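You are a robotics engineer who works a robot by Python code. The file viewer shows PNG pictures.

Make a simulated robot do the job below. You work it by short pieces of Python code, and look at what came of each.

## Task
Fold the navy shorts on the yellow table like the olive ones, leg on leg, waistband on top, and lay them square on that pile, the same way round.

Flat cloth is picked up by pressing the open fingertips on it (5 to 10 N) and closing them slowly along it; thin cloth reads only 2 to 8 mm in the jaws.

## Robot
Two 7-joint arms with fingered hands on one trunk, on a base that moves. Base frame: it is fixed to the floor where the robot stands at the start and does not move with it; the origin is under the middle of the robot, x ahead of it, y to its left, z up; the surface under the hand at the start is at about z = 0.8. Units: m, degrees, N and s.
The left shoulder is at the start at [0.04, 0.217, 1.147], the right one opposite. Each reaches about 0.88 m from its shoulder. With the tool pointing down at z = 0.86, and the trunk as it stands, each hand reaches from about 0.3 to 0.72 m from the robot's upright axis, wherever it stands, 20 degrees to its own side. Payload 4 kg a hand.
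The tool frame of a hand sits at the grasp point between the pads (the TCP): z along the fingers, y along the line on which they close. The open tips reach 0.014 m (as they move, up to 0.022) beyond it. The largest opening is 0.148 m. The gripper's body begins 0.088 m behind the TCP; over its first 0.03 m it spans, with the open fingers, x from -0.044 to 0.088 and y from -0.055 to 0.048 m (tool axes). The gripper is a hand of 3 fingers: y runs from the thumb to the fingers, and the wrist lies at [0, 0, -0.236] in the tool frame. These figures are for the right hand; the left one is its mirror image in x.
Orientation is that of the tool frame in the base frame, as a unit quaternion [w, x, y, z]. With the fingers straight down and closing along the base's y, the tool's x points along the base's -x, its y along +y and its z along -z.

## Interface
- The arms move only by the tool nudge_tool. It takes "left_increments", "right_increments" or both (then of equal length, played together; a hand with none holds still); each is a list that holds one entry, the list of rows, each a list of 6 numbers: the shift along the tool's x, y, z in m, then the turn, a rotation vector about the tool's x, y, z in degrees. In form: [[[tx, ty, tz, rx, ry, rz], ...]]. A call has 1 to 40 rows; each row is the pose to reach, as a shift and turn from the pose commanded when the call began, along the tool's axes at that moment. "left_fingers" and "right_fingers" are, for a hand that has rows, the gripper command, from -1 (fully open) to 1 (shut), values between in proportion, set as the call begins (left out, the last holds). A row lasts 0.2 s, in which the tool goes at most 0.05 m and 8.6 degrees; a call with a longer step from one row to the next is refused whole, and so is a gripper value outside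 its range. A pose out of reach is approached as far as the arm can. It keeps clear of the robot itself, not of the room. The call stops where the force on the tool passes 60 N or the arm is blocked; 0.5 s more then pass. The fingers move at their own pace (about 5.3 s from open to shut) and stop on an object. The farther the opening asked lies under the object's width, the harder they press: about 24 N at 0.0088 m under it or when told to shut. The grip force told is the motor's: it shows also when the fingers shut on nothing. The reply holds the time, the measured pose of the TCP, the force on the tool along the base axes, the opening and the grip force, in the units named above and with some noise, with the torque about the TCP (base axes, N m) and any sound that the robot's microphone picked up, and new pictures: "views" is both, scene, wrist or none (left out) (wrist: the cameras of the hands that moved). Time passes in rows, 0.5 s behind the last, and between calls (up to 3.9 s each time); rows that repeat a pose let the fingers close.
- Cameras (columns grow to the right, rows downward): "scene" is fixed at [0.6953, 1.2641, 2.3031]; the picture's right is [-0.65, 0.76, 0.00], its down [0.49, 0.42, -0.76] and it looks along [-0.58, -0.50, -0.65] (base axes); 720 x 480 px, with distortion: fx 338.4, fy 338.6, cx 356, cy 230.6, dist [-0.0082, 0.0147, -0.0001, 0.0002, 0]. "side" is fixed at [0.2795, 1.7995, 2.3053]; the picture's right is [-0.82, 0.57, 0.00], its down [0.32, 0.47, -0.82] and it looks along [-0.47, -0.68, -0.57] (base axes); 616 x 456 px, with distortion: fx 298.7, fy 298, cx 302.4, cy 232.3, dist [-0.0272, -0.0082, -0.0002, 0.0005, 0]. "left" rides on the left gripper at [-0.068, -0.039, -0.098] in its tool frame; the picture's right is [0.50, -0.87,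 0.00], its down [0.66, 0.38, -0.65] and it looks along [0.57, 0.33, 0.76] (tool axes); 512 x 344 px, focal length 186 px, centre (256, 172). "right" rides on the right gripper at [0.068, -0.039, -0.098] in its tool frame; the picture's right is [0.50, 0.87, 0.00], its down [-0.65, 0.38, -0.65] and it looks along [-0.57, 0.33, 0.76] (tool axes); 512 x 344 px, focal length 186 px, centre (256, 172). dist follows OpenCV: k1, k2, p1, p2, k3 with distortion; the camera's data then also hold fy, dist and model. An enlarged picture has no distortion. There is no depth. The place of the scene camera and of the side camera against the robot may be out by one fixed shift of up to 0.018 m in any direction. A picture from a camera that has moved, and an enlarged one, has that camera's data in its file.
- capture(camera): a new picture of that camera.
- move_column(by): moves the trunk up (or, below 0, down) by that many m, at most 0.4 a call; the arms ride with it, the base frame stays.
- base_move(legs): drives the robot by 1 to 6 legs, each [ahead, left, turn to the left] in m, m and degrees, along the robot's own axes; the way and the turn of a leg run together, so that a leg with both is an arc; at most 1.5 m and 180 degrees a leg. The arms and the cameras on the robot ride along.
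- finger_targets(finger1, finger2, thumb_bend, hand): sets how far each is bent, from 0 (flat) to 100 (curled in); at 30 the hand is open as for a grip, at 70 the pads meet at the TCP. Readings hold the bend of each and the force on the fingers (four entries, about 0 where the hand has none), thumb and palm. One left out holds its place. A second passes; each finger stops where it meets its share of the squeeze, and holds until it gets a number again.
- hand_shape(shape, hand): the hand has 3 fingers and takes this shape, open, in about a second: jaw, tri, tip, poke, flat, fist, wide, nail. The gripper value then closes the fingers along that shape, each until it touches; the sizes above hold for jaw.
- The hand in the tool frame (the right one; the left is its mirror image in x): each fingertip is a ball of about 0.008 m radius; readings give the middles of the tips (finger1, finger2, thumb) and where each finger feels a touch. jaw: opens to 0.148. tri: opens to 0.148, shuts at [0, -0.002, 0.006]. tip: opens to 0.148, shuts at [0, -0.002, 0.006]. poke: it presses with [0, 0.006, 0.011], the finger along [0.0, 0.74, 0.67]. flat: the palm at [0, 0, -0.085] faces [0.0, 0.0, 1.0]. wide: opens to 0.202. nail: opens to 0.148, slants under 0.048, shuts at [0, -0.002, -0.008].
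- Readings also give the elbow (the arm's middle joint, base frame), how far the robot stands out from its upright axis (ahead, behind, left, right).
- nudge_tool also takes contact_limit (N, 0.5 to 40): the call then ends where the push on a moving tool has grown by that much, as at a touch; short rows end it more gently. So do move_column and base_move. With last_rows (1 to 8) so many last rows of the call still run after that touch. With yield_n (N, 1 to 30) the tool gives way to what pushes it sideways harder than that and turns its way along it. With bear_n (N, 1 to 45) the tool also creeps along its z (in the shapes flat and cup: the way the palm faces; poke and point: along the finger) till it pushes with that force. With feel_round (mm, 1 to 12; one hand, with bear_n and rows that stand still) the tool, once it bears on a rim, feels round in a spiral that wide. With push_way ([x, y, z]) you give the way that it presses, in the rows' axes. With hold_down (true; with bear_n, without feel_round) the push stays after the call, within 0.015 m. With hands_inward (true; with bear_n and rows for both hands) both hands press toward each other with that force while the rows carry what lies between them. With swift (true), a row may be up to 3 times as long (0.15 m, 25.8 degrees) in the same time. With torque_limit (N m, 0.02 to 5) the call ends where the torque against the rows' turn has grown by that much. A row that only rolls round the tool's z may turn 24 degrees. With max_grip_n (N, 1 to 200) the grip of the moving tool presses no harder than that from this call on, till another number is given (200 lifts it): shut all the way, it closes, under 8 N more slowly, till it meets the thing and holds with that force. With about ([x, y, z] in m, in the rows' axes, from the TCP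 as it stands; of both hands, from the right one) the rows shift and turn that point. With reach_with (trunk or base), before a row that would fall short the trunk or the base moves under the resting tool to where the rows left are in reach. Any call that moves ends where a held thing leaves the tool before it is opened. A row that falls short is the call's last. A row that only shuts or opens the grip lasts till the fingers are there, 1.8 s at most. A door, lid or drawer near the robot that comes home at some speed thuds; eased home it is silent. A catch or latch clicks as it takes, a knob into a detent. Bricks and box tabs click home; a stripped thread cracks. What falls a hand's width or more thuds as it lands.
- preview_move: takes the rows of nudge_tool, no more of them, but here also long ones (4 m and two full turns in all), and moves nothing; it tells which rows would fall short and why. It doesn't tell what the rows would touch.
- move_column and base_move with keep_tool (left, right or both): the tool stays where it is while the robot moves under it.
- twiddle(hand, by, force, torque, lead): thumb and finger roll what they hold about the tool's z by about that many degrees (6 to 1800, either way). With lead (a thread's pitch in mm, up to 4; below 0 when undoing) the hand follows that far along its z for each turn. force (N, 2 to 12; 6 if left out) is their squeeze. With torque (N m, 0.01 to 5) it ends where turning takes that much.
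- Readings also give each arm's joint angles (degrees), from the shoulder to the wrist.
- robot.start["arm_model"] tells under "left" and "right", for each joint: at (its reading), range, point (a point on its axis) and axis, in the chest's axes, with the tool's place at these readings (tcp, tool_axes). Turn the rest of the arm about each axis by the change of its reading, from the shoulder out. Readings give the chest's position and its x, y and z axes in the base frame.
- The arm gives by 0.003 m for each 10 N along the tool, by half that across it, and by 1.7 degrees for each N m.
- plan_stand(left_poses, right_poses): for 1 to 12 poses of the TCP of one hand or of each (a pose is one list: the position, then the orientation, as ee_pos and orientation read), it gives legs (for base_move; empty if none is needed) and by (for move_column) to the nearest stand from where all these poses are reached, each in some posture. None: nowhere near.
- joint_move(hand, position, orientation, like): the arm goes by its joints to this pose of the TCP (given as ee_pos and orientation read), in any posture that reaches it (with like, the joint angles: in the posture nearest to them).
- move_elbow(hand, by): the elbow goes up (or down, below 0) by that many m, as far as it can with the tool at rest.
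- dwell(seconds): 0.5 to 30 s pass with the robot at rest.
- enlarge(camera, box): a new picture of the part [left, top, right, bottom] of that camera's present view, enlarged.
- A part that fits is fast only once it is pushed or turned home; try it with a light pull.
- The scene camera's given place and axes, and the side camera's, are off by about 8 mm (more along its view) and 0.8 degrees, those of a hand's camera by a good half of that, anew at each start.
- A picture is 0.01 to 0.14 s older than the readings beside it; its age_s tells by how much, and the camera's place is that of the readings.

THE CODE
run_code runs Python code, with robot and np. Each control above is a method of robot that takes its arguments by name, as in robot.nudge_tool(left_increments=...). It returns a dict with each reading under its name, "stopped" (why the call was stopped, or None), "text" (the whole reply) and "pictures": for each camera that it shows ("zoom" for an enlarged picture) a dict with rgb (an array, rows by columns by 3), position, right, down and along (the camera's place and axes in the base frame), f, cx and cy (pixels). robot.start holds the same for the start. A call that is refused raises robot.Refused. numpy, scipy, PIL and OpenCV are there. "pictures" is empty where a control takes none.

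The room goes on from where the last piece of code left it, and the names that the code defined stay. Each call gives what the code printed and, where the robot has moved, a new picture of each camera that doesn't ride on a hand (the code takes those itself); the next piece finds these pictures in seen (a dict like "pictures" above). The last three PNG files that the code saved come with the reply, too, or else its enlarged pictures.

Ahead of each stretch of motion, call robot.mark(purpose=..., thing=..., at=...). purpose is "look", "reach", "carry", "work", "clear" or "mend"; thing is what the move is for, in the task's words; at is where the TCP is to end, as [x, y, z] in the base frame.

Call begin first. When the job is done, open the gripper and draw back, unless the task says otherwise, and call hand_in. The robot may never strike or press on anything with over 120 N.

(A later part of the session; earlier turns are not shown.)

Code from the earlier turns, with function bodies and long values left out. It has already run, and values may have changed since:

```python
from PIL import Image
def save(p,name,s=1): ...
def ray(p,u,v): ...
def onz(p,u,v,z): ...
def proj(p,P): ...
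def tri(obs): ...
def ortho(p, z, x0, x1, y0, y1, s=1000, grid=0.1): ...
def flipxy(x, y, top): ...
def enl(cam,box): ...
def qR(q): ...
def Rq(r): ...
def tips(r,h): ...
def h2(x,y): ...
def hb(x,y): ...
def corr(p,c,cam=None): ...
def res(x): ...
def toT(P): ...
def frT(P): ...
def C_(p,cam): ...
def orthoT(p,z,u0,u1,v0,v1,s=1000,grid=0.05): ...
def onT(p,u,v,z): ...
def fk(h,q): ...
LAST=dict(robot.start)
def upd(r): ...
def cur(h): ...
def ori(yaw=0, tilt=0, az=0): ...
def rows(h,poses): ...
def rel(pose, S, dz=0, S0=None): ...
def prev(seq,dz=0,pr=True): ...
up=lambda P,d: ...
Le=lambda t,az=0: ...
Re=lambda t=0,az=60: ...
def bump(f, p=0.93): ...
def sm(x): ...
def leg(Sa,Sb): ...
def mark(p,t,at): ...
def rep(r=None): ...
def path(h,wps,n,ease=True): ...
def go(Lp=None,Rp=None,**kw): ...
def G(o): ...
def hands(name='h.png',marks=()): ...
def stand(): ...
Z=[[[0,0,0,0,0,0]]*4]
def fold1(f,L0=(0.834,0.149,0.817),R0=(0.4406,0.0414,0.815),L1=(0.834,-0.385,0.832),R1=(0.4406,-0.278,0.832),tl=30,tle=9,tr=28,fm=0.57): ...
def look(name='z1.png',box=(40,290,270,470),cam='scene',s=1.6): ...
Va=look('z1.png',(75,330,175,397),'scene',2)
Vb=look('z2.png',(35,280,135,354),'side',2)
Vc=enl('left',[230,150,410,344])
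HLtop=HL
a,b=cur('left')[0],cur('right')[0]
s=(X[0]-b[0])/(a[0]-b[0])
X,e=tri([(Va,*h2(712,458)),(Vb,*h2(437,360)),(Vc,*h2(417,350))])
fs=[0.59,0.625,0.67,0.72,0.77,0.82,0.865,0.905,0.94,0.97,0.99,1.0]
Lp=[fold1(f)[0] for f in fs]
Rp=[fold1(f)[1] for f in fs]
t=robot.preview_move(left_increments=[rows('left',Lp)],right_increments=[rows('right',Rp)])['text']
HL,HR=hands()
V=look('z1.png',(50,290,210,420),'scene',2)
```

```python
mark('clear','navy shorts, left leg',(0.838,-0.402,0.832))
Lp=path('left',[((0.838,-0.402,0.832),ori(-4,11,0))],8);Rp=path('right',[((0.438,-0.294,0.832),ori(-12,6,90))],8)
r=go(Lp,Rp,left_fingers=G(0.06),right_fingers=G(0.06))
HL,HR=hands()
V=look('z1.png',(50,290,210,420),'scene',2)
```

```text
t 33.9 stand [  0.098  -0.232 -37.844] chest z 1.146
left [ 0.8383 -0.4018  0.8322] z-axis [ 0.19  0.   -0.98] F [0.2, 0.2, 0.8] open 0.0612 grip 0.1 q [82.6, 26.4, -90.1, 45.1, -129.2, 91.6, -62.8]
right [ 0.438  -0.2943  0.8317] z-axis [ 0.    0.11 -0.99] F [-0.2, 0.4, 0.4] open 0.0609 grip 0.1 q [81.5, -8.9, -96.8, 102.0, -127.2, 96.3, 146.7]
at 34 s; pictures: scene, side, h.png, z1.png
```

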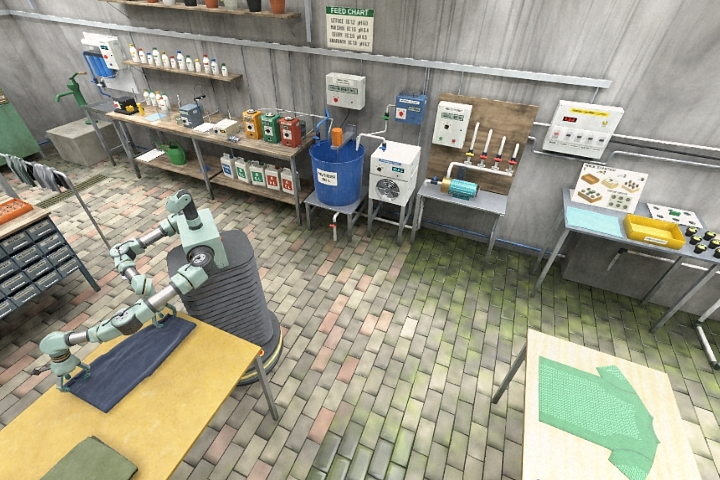

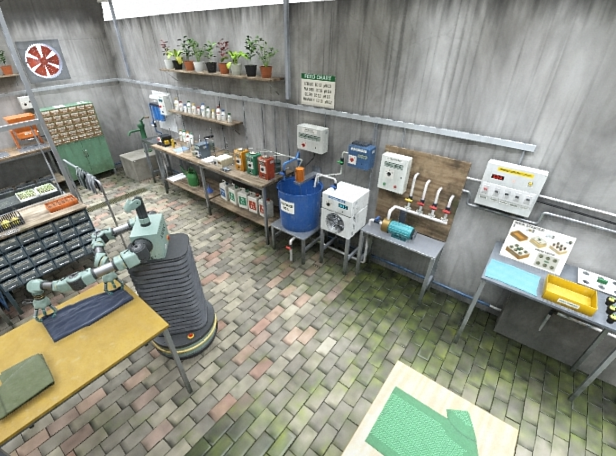

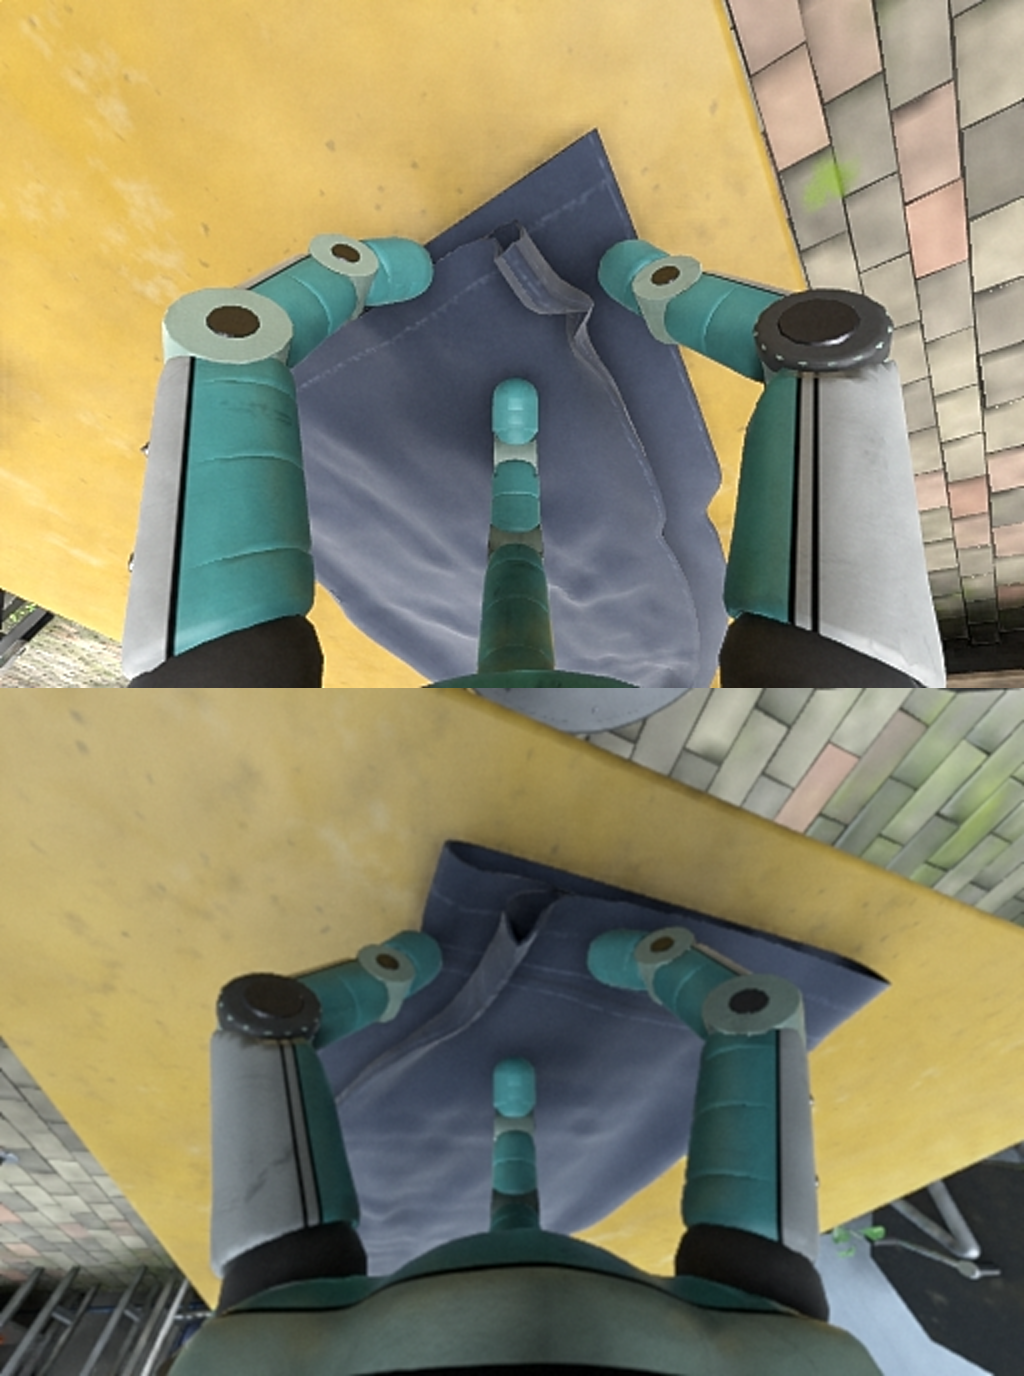

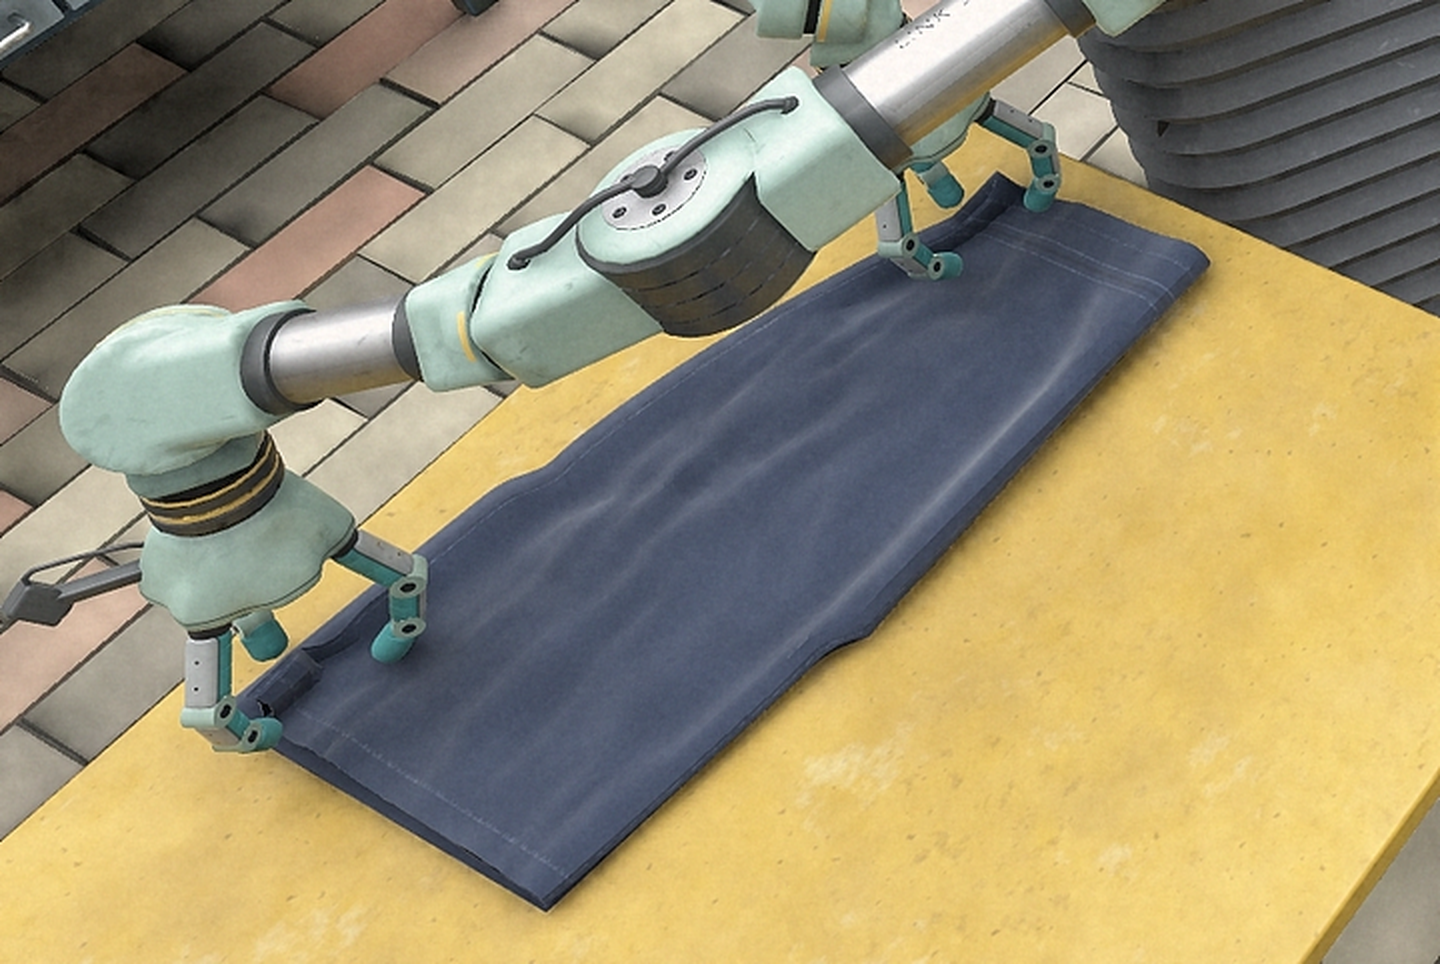

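```python
za=enl('left',[190,50,370,220]);zb=enl('right',[170,55,340,200])
Image.fromarray(np.vstack([za['rgb'],zb['rgb']]).astype(np.uint8)).resize((1024,1376),Image.LANCZOS).save('h.png')
Va=look('z1.png',(55,365,105,398),'scene',1.5);Vb=look('z2.png',(140,300,190,333),'scene',1.5)
```

```text
at 34 s; pictures: h.png, z1.png, z2.png
```

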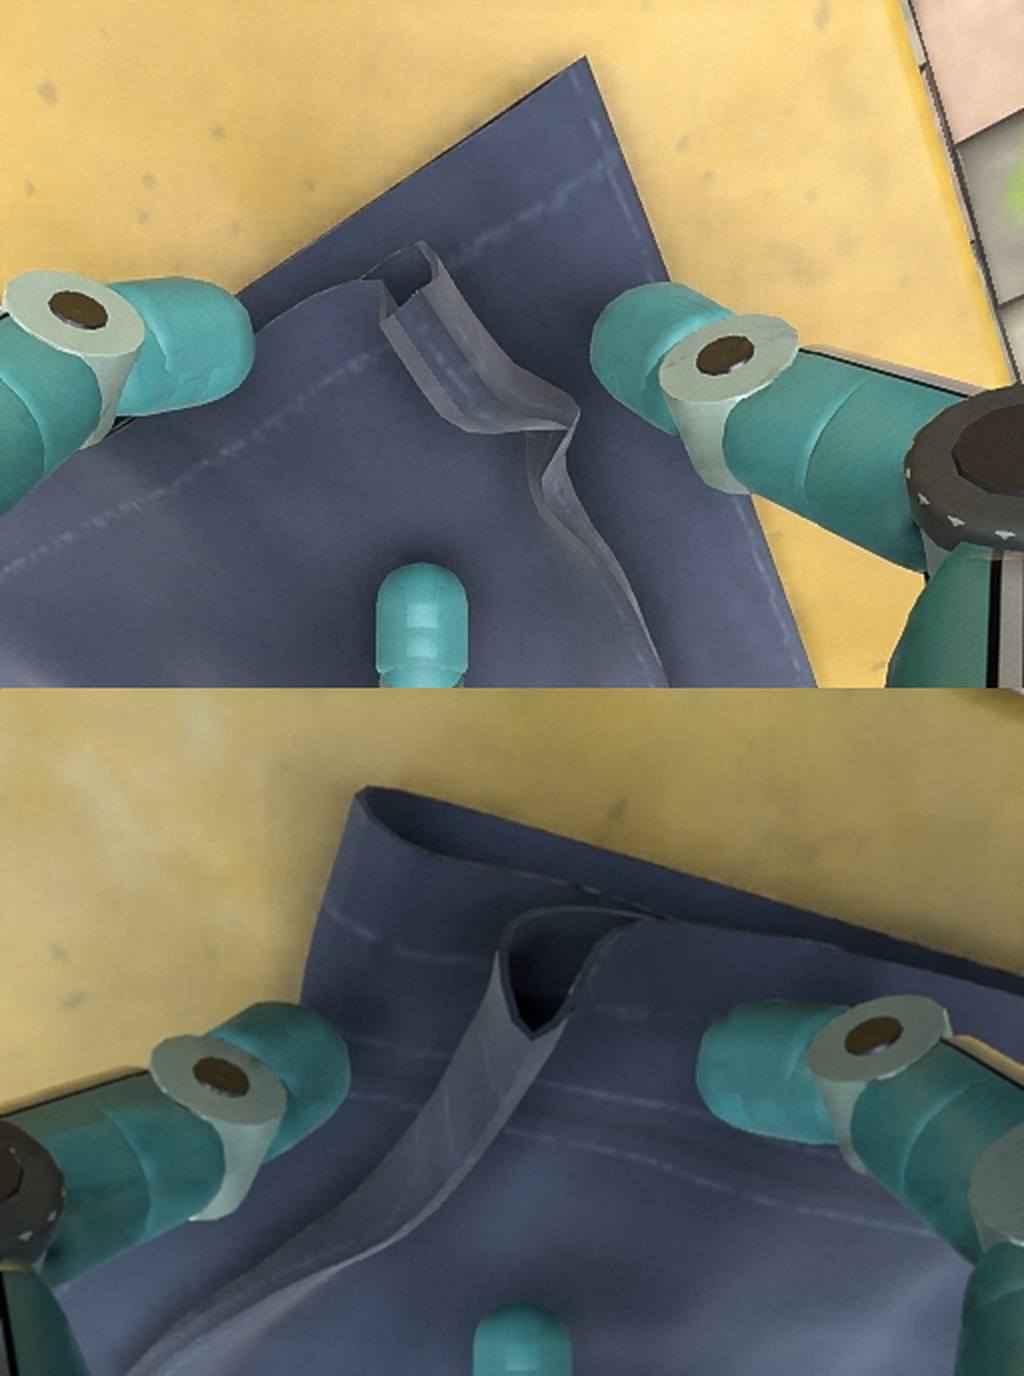

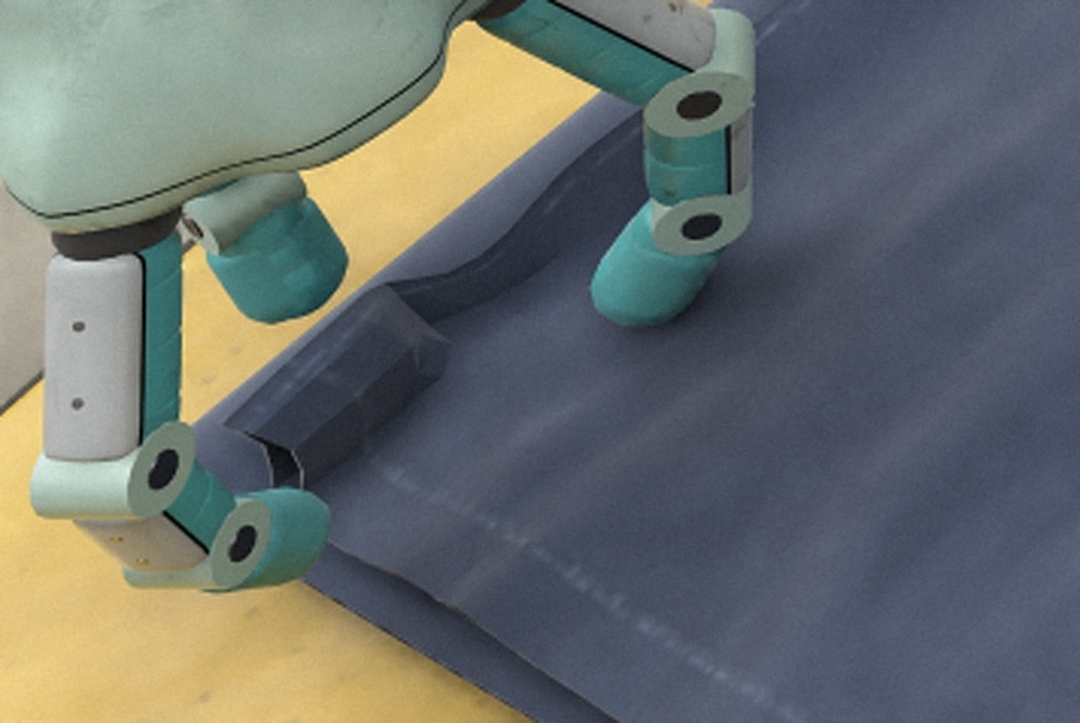

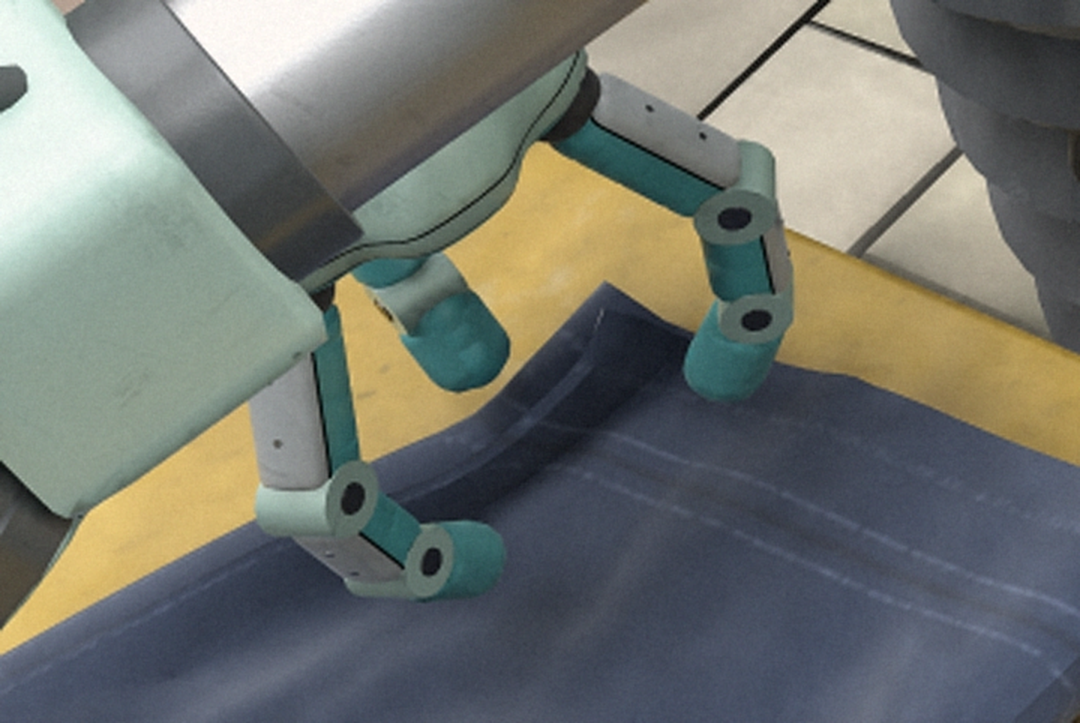

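```python
mark('work','navy shorts, smooth the corners flat',(0.818,-0.458,0.832))
Lp=path('left',[((0.820,-0.408,0.834),ori(-2,14,-60)),((0.818,-0.43,0.833),ori(0,17,-82)),((0.818,-0.456,0.831),ori(0,19,-84))],10)
Rp=path('right',[((0.440,-0.318,0.828),ori(-10,0,90)),((0.440,-0.343,0.826),ori(-10,0,90))],10)
t=robot.preview_move(left_increments=[rows('left',Lp)],right_increments=[rows('right',Rp)])['text'];print(t)
if 'every row' in t: r=go(Lp,Rp)
print(np.round([toT(t_) for h in('left','right') for t_ in tips(LAST,h)],4))
HL,HR=hands()
V=look('z1.png',(50,290,210,420),'scene',2)
```

```text
every row is in reach
left fingertips at the last pose, as now bent (base frame): [[0.943, -0.166, 0.82], [0.881, -0.186, 0.818], [0.928, -0.228, 0.837]]
right fingertips at the last pose, as now bent (base frame): [[0.487, -0.181, 0.82], [0.552, -0.173, 0.82], [0.527, -0.234, 0.82]]
t 36.3 stand [  0.098  -0.232 -37.842] chest z 1.146
left [ 0.8178 -0.4556  0.8305] z-axis [ 0.03 -0.32 -0.95] F [-0.5, -0.4, -1.0] open 0.0612 grip 0.0 q [77.7, 27.1, -77.1, 41.7, -116.2, 83.7, -64.7]
right [ 0.4397 -0.3423  0.8266] z-axis [ 0. -0. -1.] F [0.2, 0.9, 0.1] open 0.0609 grip 0.1 q [85.1, -6.6, -100.6, 102.4, -127.3, 97.9, 142.3]
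[[ 0.8507 -0.4391  0.8195]
 [ 0.7853 -0.4399  0.8181]
 [ 0.8185 -0.4936  0.8374]
 [ 0.4103 -0.3176  0.8202]
 [ 0.4751 -0.33    0.8203]
 [ 0.4336 -0.3804  0.8211]]
at 36 s; pictures: scene, side, h.png, z1.png
```

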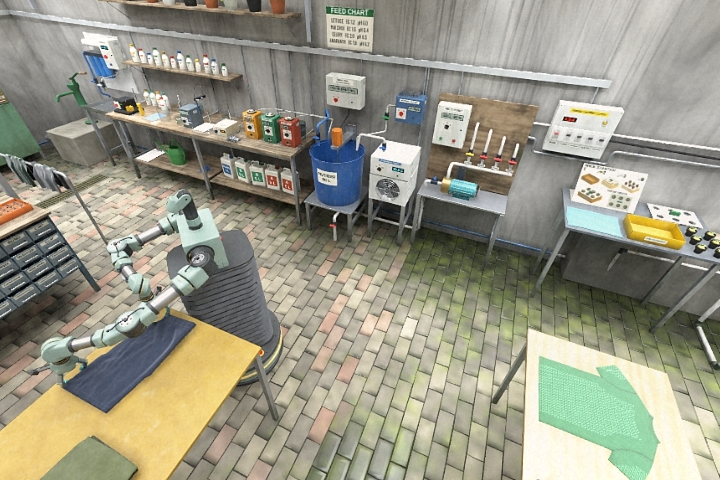

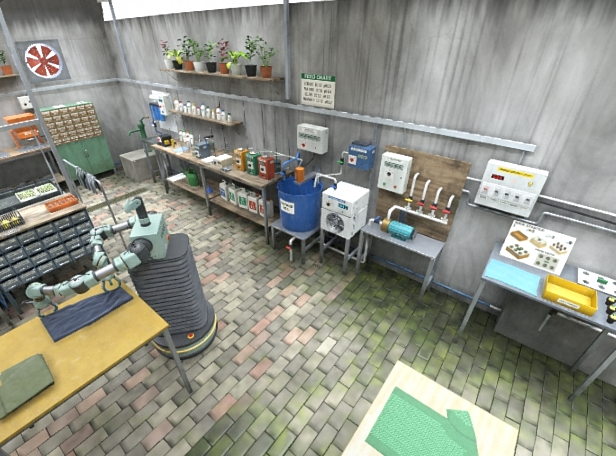

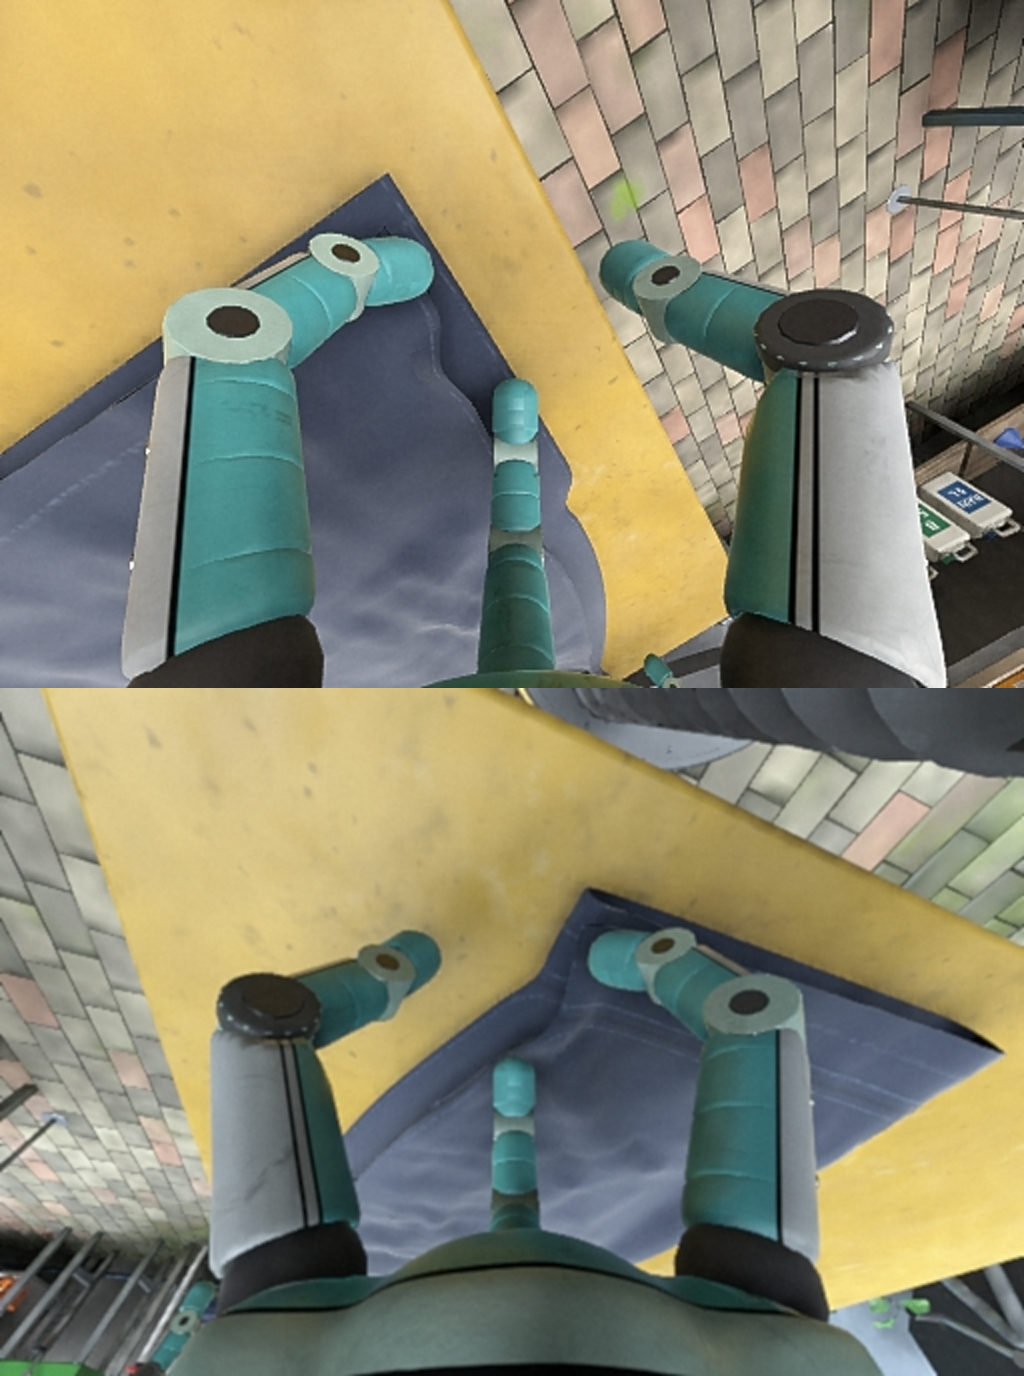

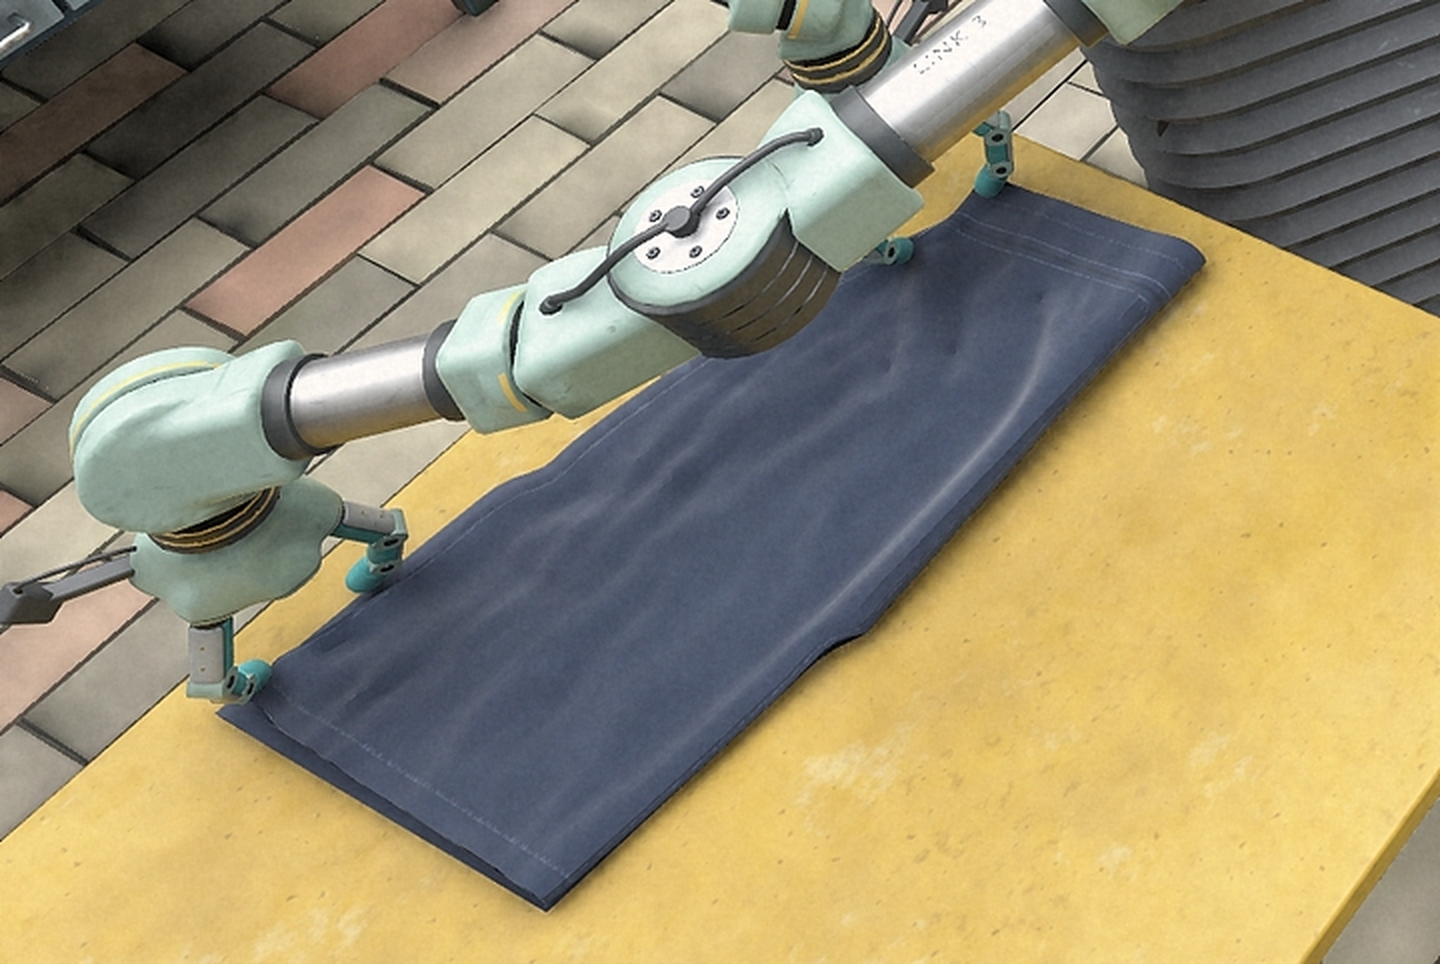

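```python
S3=np.array((0.07,-0.228,0));S4=np.array((0.118,-0.228,0))
def fold2(f,L0=(0.418,-0.158,0.818),R0=(0.418,-0.300,0.818),L1=(0.888,-0.158,0.842),R1=(0.888,-0.300,0.842),te=28,H=0.20,side=0):
    pl=np.array(L0)*(1-f)+np.array(L1)*f;pr=np.array(R0)*(1-f)+np.array(R1)*f
    b=bump(f);b=b+0.12*np.sin(np.pi*sm((f-0.5)/0.5))*(f>0.5)
    pl[2]+=H*b;pr[2]+=H*b
    t=te*sm((f-0.45)/0.55)
    return (pl,ori(60,t,-side)),(pr,ori(120,t,side))
for gap in (0.148,0.135):
  for S in (S3,np.array((0.05,-0.228,0))):
    Lq=((0.403,-0.228+gap/2,0.818),ori(60));Rq=((0.403,-0.228-gap/2,0.818),ori(120))
    print(gap,S);prev([(S,up(Lq,0.12),up(Rq,0.12)),(S,Lq,Rq)])
for te in (28,33):
    seq=[(S3,up(Lq,0.12),up(Rq,0.12))][:0]+[(S3,up(fold2(0)[0],0.12),up(fold2(0)[1],0.12))]+[(S3,*fold2(f,te=te,side=15)) for f in np.linspace(0,0.45,6)]+[(S4,*fold2(f,te=te,side=15)) for f in np.linspace(0.55,1,7)]
    print(te);prev(seq)
Image.fromarray(orthoT(HR,0.81,0.35,0.55,-0.40,-0.08,s=3000,grid=0.02)).save('o.png')
```

```text
0.148 [ 0.07  -0.228  0.   ]
every row is in reach
0.148 [ 0.05  -0.228  0.   ]
every row is in reach
0.135 [ 0.07  -0.228  0.   ]
every row is in reach
0.135 [ 0.05  -0.228  0.   ]
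every row is in reach
28
every row is in reach
33
every row is in reach
at 36 s; pictures: scene, side, o.png
```

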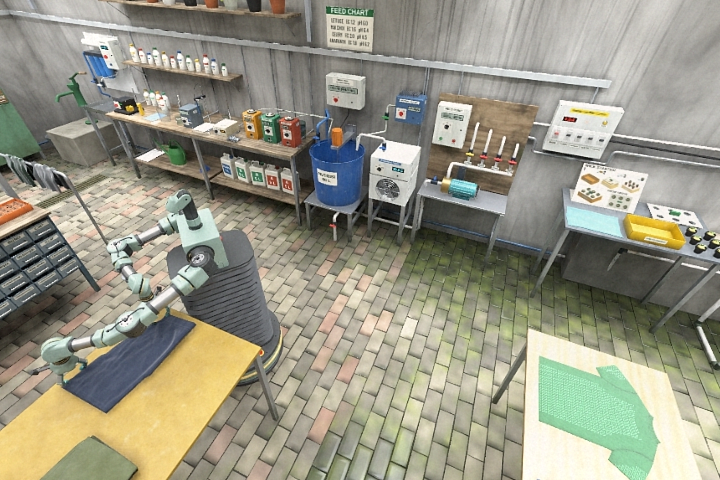

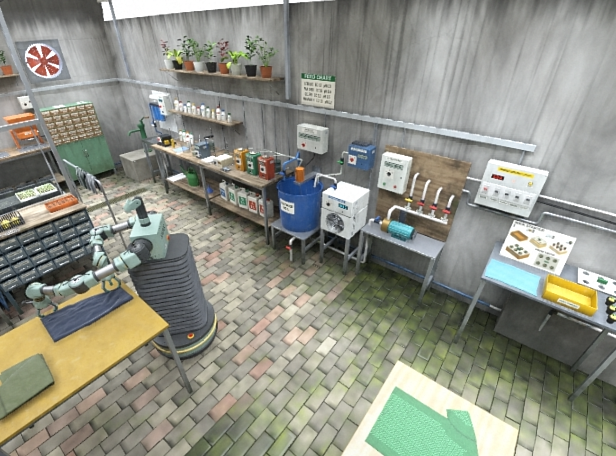

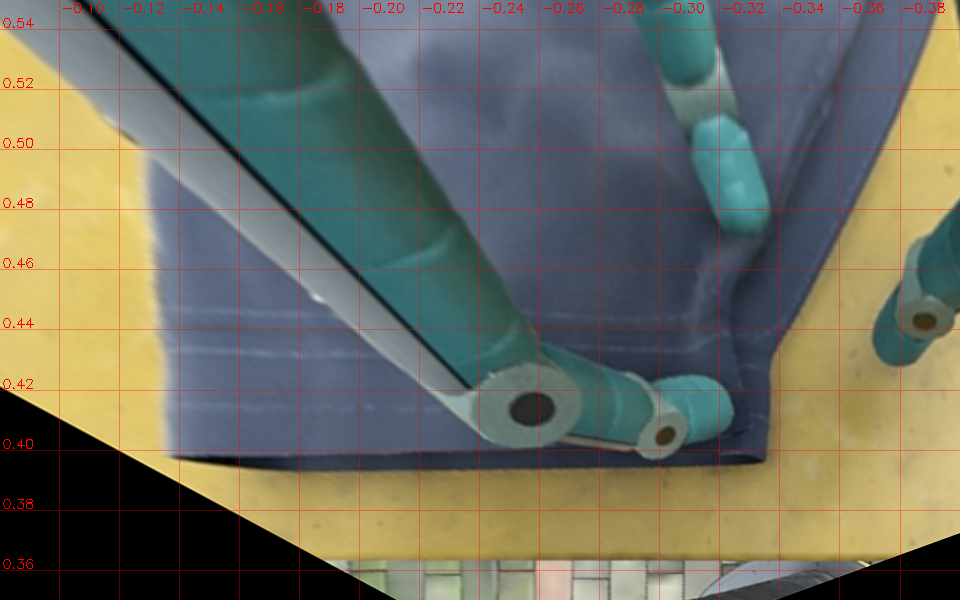

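```python
S3=np.array((0.065,-0.233,0))
Lq=((0.408,-0.158,0.875),ori(60));Rq=((0.408,-0.308,0.875),ori(120))
La=rel(Lq,S3);Ra=rel(Rq,S3);print(La[0],Ra[0])
Lp=path('left',[((0.812,-0.462,0.865),ori(0,19,-80)),((0.72,-0.43,0.90),ori(6,10,-60)),La],16)
Rp=path('right',[((0.438,-0.35,0.86),ori(-6)),((0.39,-0.45,0.885),ori(45)),Ra],16)
mark('reach','navy shorts, waistband',(0.408,-0.158,0.875))
t=robot.preview_move(left_increments=[rows('left',Lp)],right_increments=[rows('right',Rp)])['text'];print(t)
mx=lambda rw:(max(np.linalg.norm(np.diff(np.vstack([np.zeros(6),rw]),axis=0)[:,:3],axis=1)),max(np.linalg.norm(np.diff(np.vstack([np.zeros(6),rw]),axis=0)[:,3:],axis=1)))
print(mx(rows('left',Lp)),mx(rows('right',Rp)))
if 'every row' in t:
    r=go(Lp,Rp,left_fingers=G(0.066),right_fingers=G(0.066))
    if not r['stopped']:
        r=robot.base_move(legs=[leg(stand(),S3)]);rep(r)
HL,HR=hands()
V=look('z1.png',(50,290,210,420),'scene',2)
```

```text
[ 0.41529658 -0.38363638  0.875     ] [ 0.32327343 -0.50209202  0.875     ]
every row is in reach
left fingertips at the last pose, as now bent (base frame): [[0.524, -0.207, 0.868], [0.473, -0.249, 0.868], [0.535, -0.272, 0.868]]
right fingertips at the last pose, as now bent (base frame): [[0.445, -0.419, 0.868], [0.434, -0.354, 0.868], [0.496, -0.377, 0.869]]
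(np.float64(0.03680384527817312), np.float64(3.4504121213880787)) (np.float64(0.019505026809538), np.float64(7.631308507000752))
t 40.8 stand [  0.097  -0.233 -37.844] chest z 1.1492
left [ 0.4153 -0.3843  0.8745] z-axis [ 0.01 -0.   -1.  ] F [-0.1, -0.4, 0.2] open 0.0661 grip 0.0 q [77.4, 26.0, -83.8, 130.7, -140.4, 121.4, 31.7]
right [ 0.3231 -0.503   0.8747] z-axis [ 0.  0. -1.] F [0.1, -0.1, 0.1] open 0.0668 grip 0.1 q [101.3, 23.3, -111.4, 130.6, -117.3, 83.4, 52.0]
t 43.1 stand [ 0.065 -0.233  0.38 ] chest z 1.1492
left [ 0.4092 -0.1548  0.874 ] z-axis [ 0.  0. -1.] F [-0.6, -1.1, -0.7] open 0.0661 grip 0.0 q [77.3, 26.1, -83.7, 130.6, -140.3, 121.3, 31.6]
right [ 0.4098 -0.3045  0.8742] z-axis [-0.  0. -1.] F [0.0, 0.4, 0.3] open 0.0668 grip 0.0 q [101.2, 23.2, -111.4, 130.5, -117.4, 83.4, 52.1]
at 43 s; pictures: scene, side, h.png, z1.png
```

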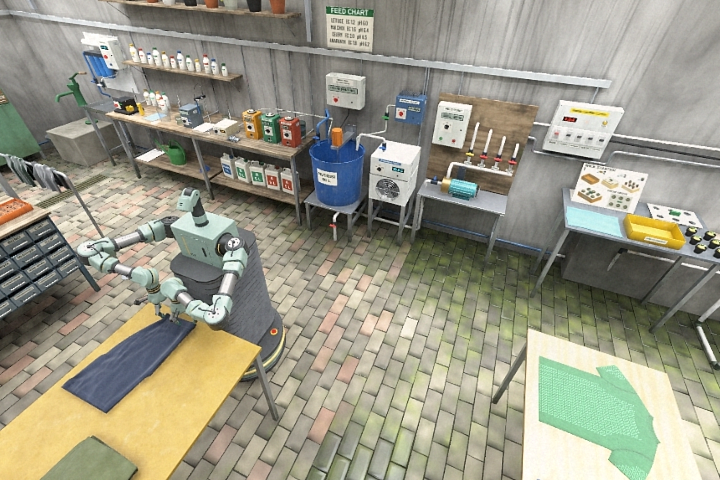

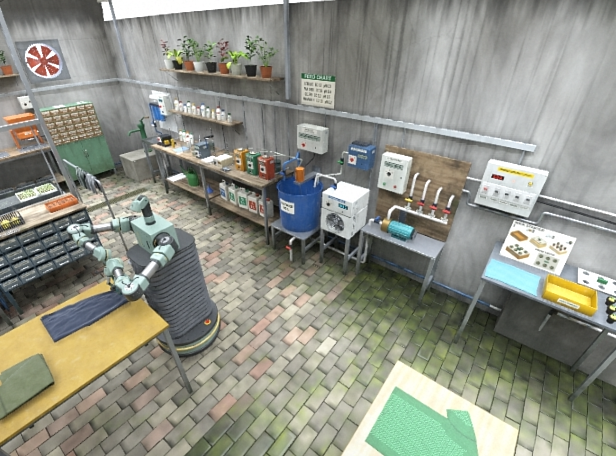

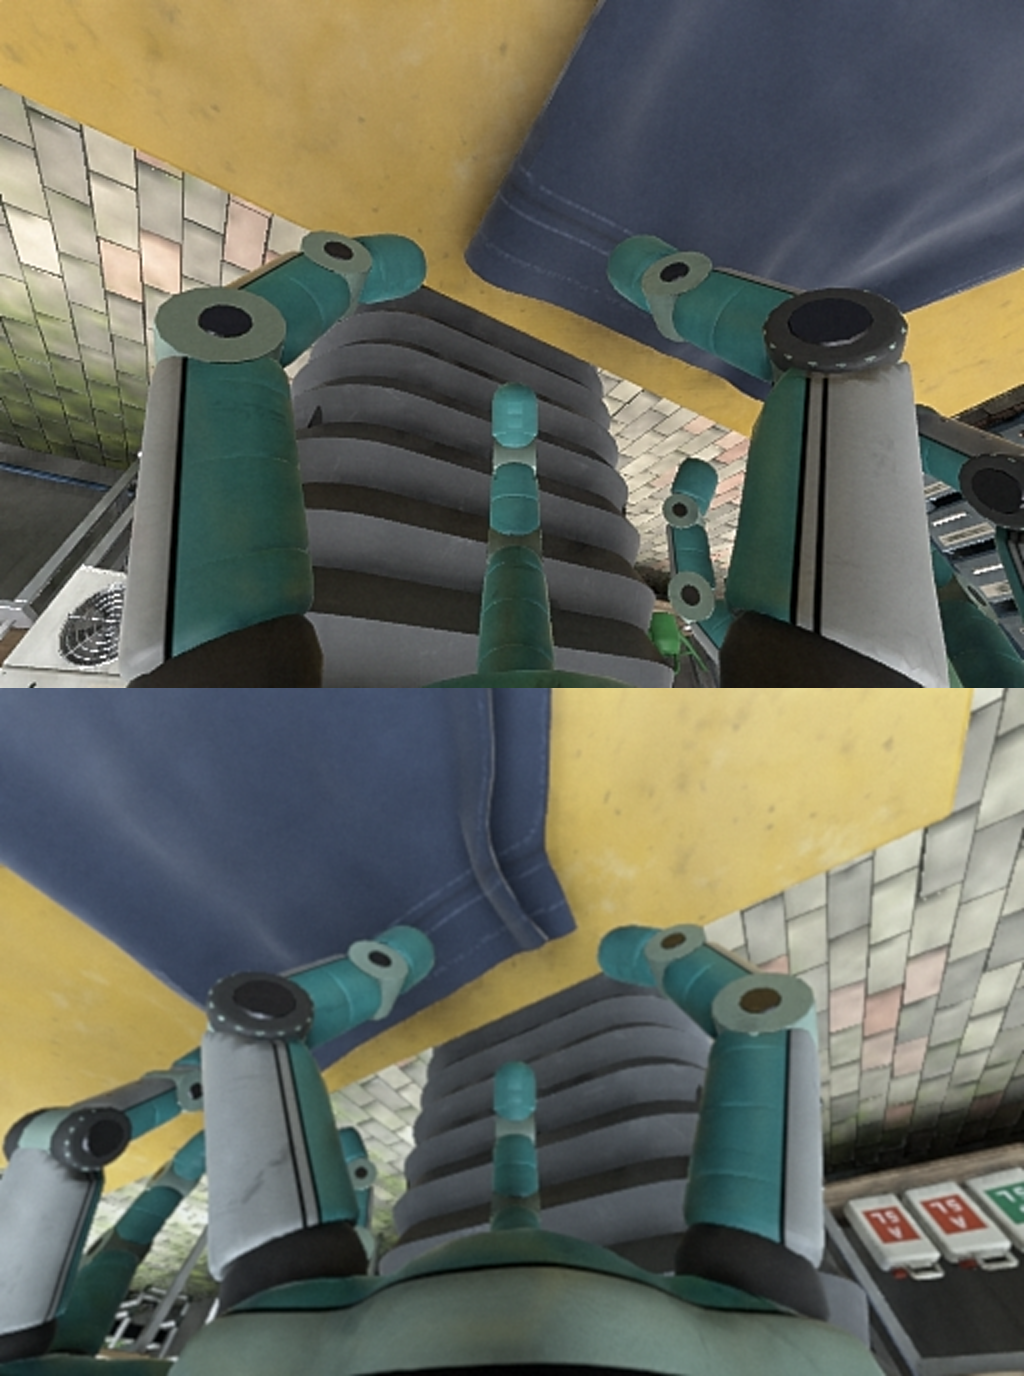

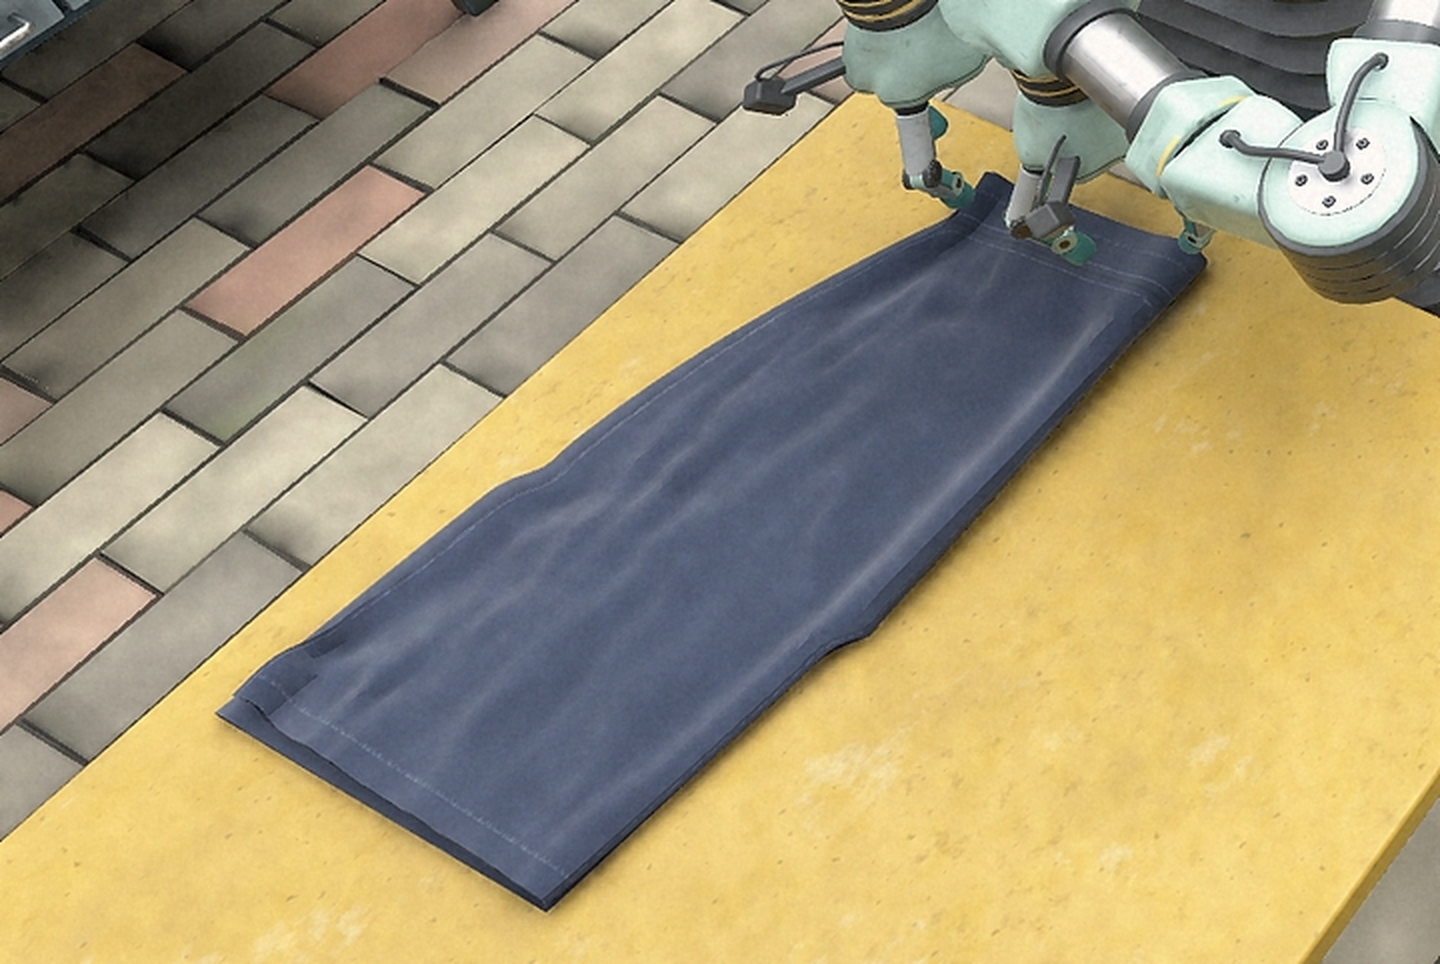

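```python
a=orthoT(HL,0.808,0.35,0.55,-0.28,-0.08,s=3000,grid=0.02);b=orthoT(HR,0.808,0.35,0.55,-0.40,-0.2,s=3000,grid=0.02)
Image.fromarray(np.hstack([a,b])).save('o.png')
Image.fromarray(orthoT(V,0.81,0.33,0.95,-0.52,-0.05,s=1500)).save('o2.png')
print(np.round([toT(t_) for h in('left','right') for t_ in tips(LAST,h)],4))
```

```text
[[ 0.41   -0.1142  0.8677]
 [ 0.3748 -0.1755  0.8676]
 [ 0.4444 -0.1752  0.8678]
 [ 0.4105 -0.3451  0.8678]
 [ 0.3745 -0.2837  0.8689]
 [ 0.4455 -0.2837  0.8684]]
at 43 s; pictures: o.png, o2.png
```

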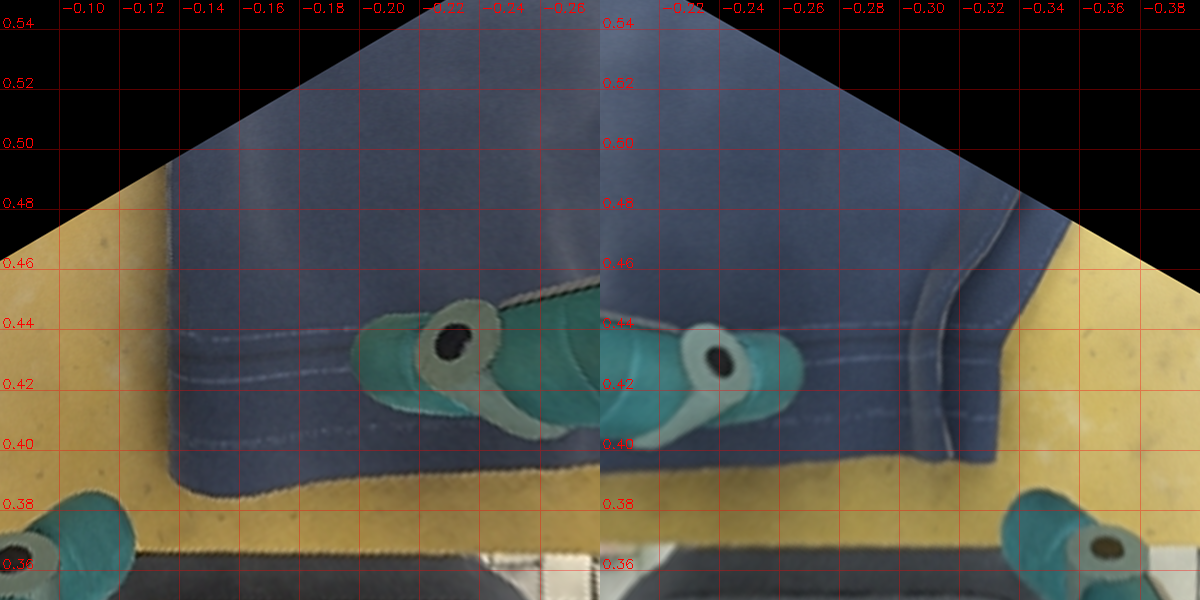

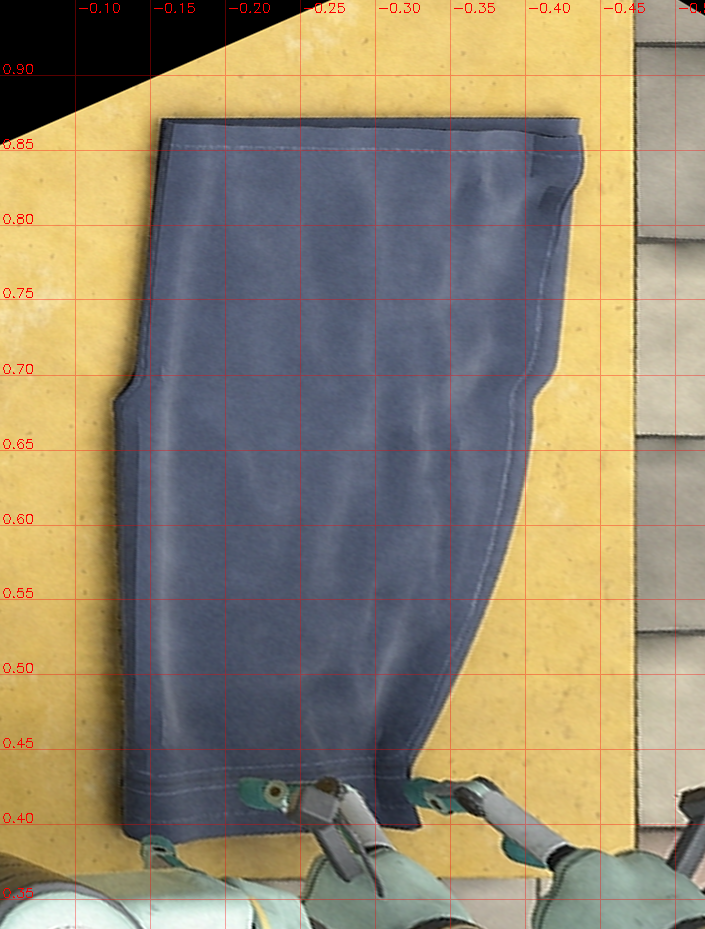

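```python
mark('reach','navy shorts, waistband',(0.414,-0.163,0.818))
Lp=path('left',[((0.414,-0.162,0.822),ori(70))],6);Rp=path('right',[((0.415,-0.304,0.822),ori(110))],6)
t=robot.preview_move(left_increments=[rows('left',Lp)],right_increments=[rows('right',Rp)])['text'];print(t)
if 'every row' in t:
    r=go(Lp,Rp)
    r=robot.nudge_tool(left_increments=Z,right_increments=Z,bear_n=7);rep(r);print(r['left_wrist_torque'],r['right_wrist_torque'])
HL,HR=hands()
```

```text
every row is in reach
left fingertips at the last pose, as now bent (base frame): [[0.424, 0.005, 0.816], [0.421, -0.065, 0.816], [0.484, -0.033, 0.816]]
right fingertips at the last pose, as now bent (base frame): [[0.492, -0.207, 0.816], [0.449, -0.151, 0.816], [0.519, -0.141, 0.816]]
t 44.9 stand [ 0.065 -0.233  0.373] chest z 1.1492
left [ 0.4139 -0.1616  0.8224] z-axis [-0.  0. -1.] F [-0.4, 0.2, 1.3] open 0.0661 grip 0.2 q [70.8, 25.4, -86.6, 126.6, -147.2, 118.8, 39.3]
right [ 0.4143 -0.3038  0.8223] z-axis [ 0.  0. -1.] F [0.0, 0.4, 0.6] open 0.0668 grip 0.1 q [93.9, 22.4, -114.2, 127.4, -125.4, 82.9, 62.6]
t 46.6 stand [ 0.064 -0.233  0.373] chest z 1.1493
left [ 0.4135 -0.1615  0.8194] z-axis [ 0. -0. -1.] F [-0.4, -0.8, 4.5] open 0.0655 grip 0.0 q [70.4, 25.5, -86.9, 126.6, -147.7, 118.4, 39.4]
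right [ 0.4146 -0.3036  0.8173] z-axis [ 0.01  0.   -1.  ] F [0.6, 0.2, 5.8] open 0.0655 grip 0.1 q [93.3, 22.4, -114.6, 127.2, -126.6, 82.7, 63.1]
[0.13, -0.19, -0.01] [0.05, -0.16, -0.02]
at 47 s; pictures: scene, side, h.png
```

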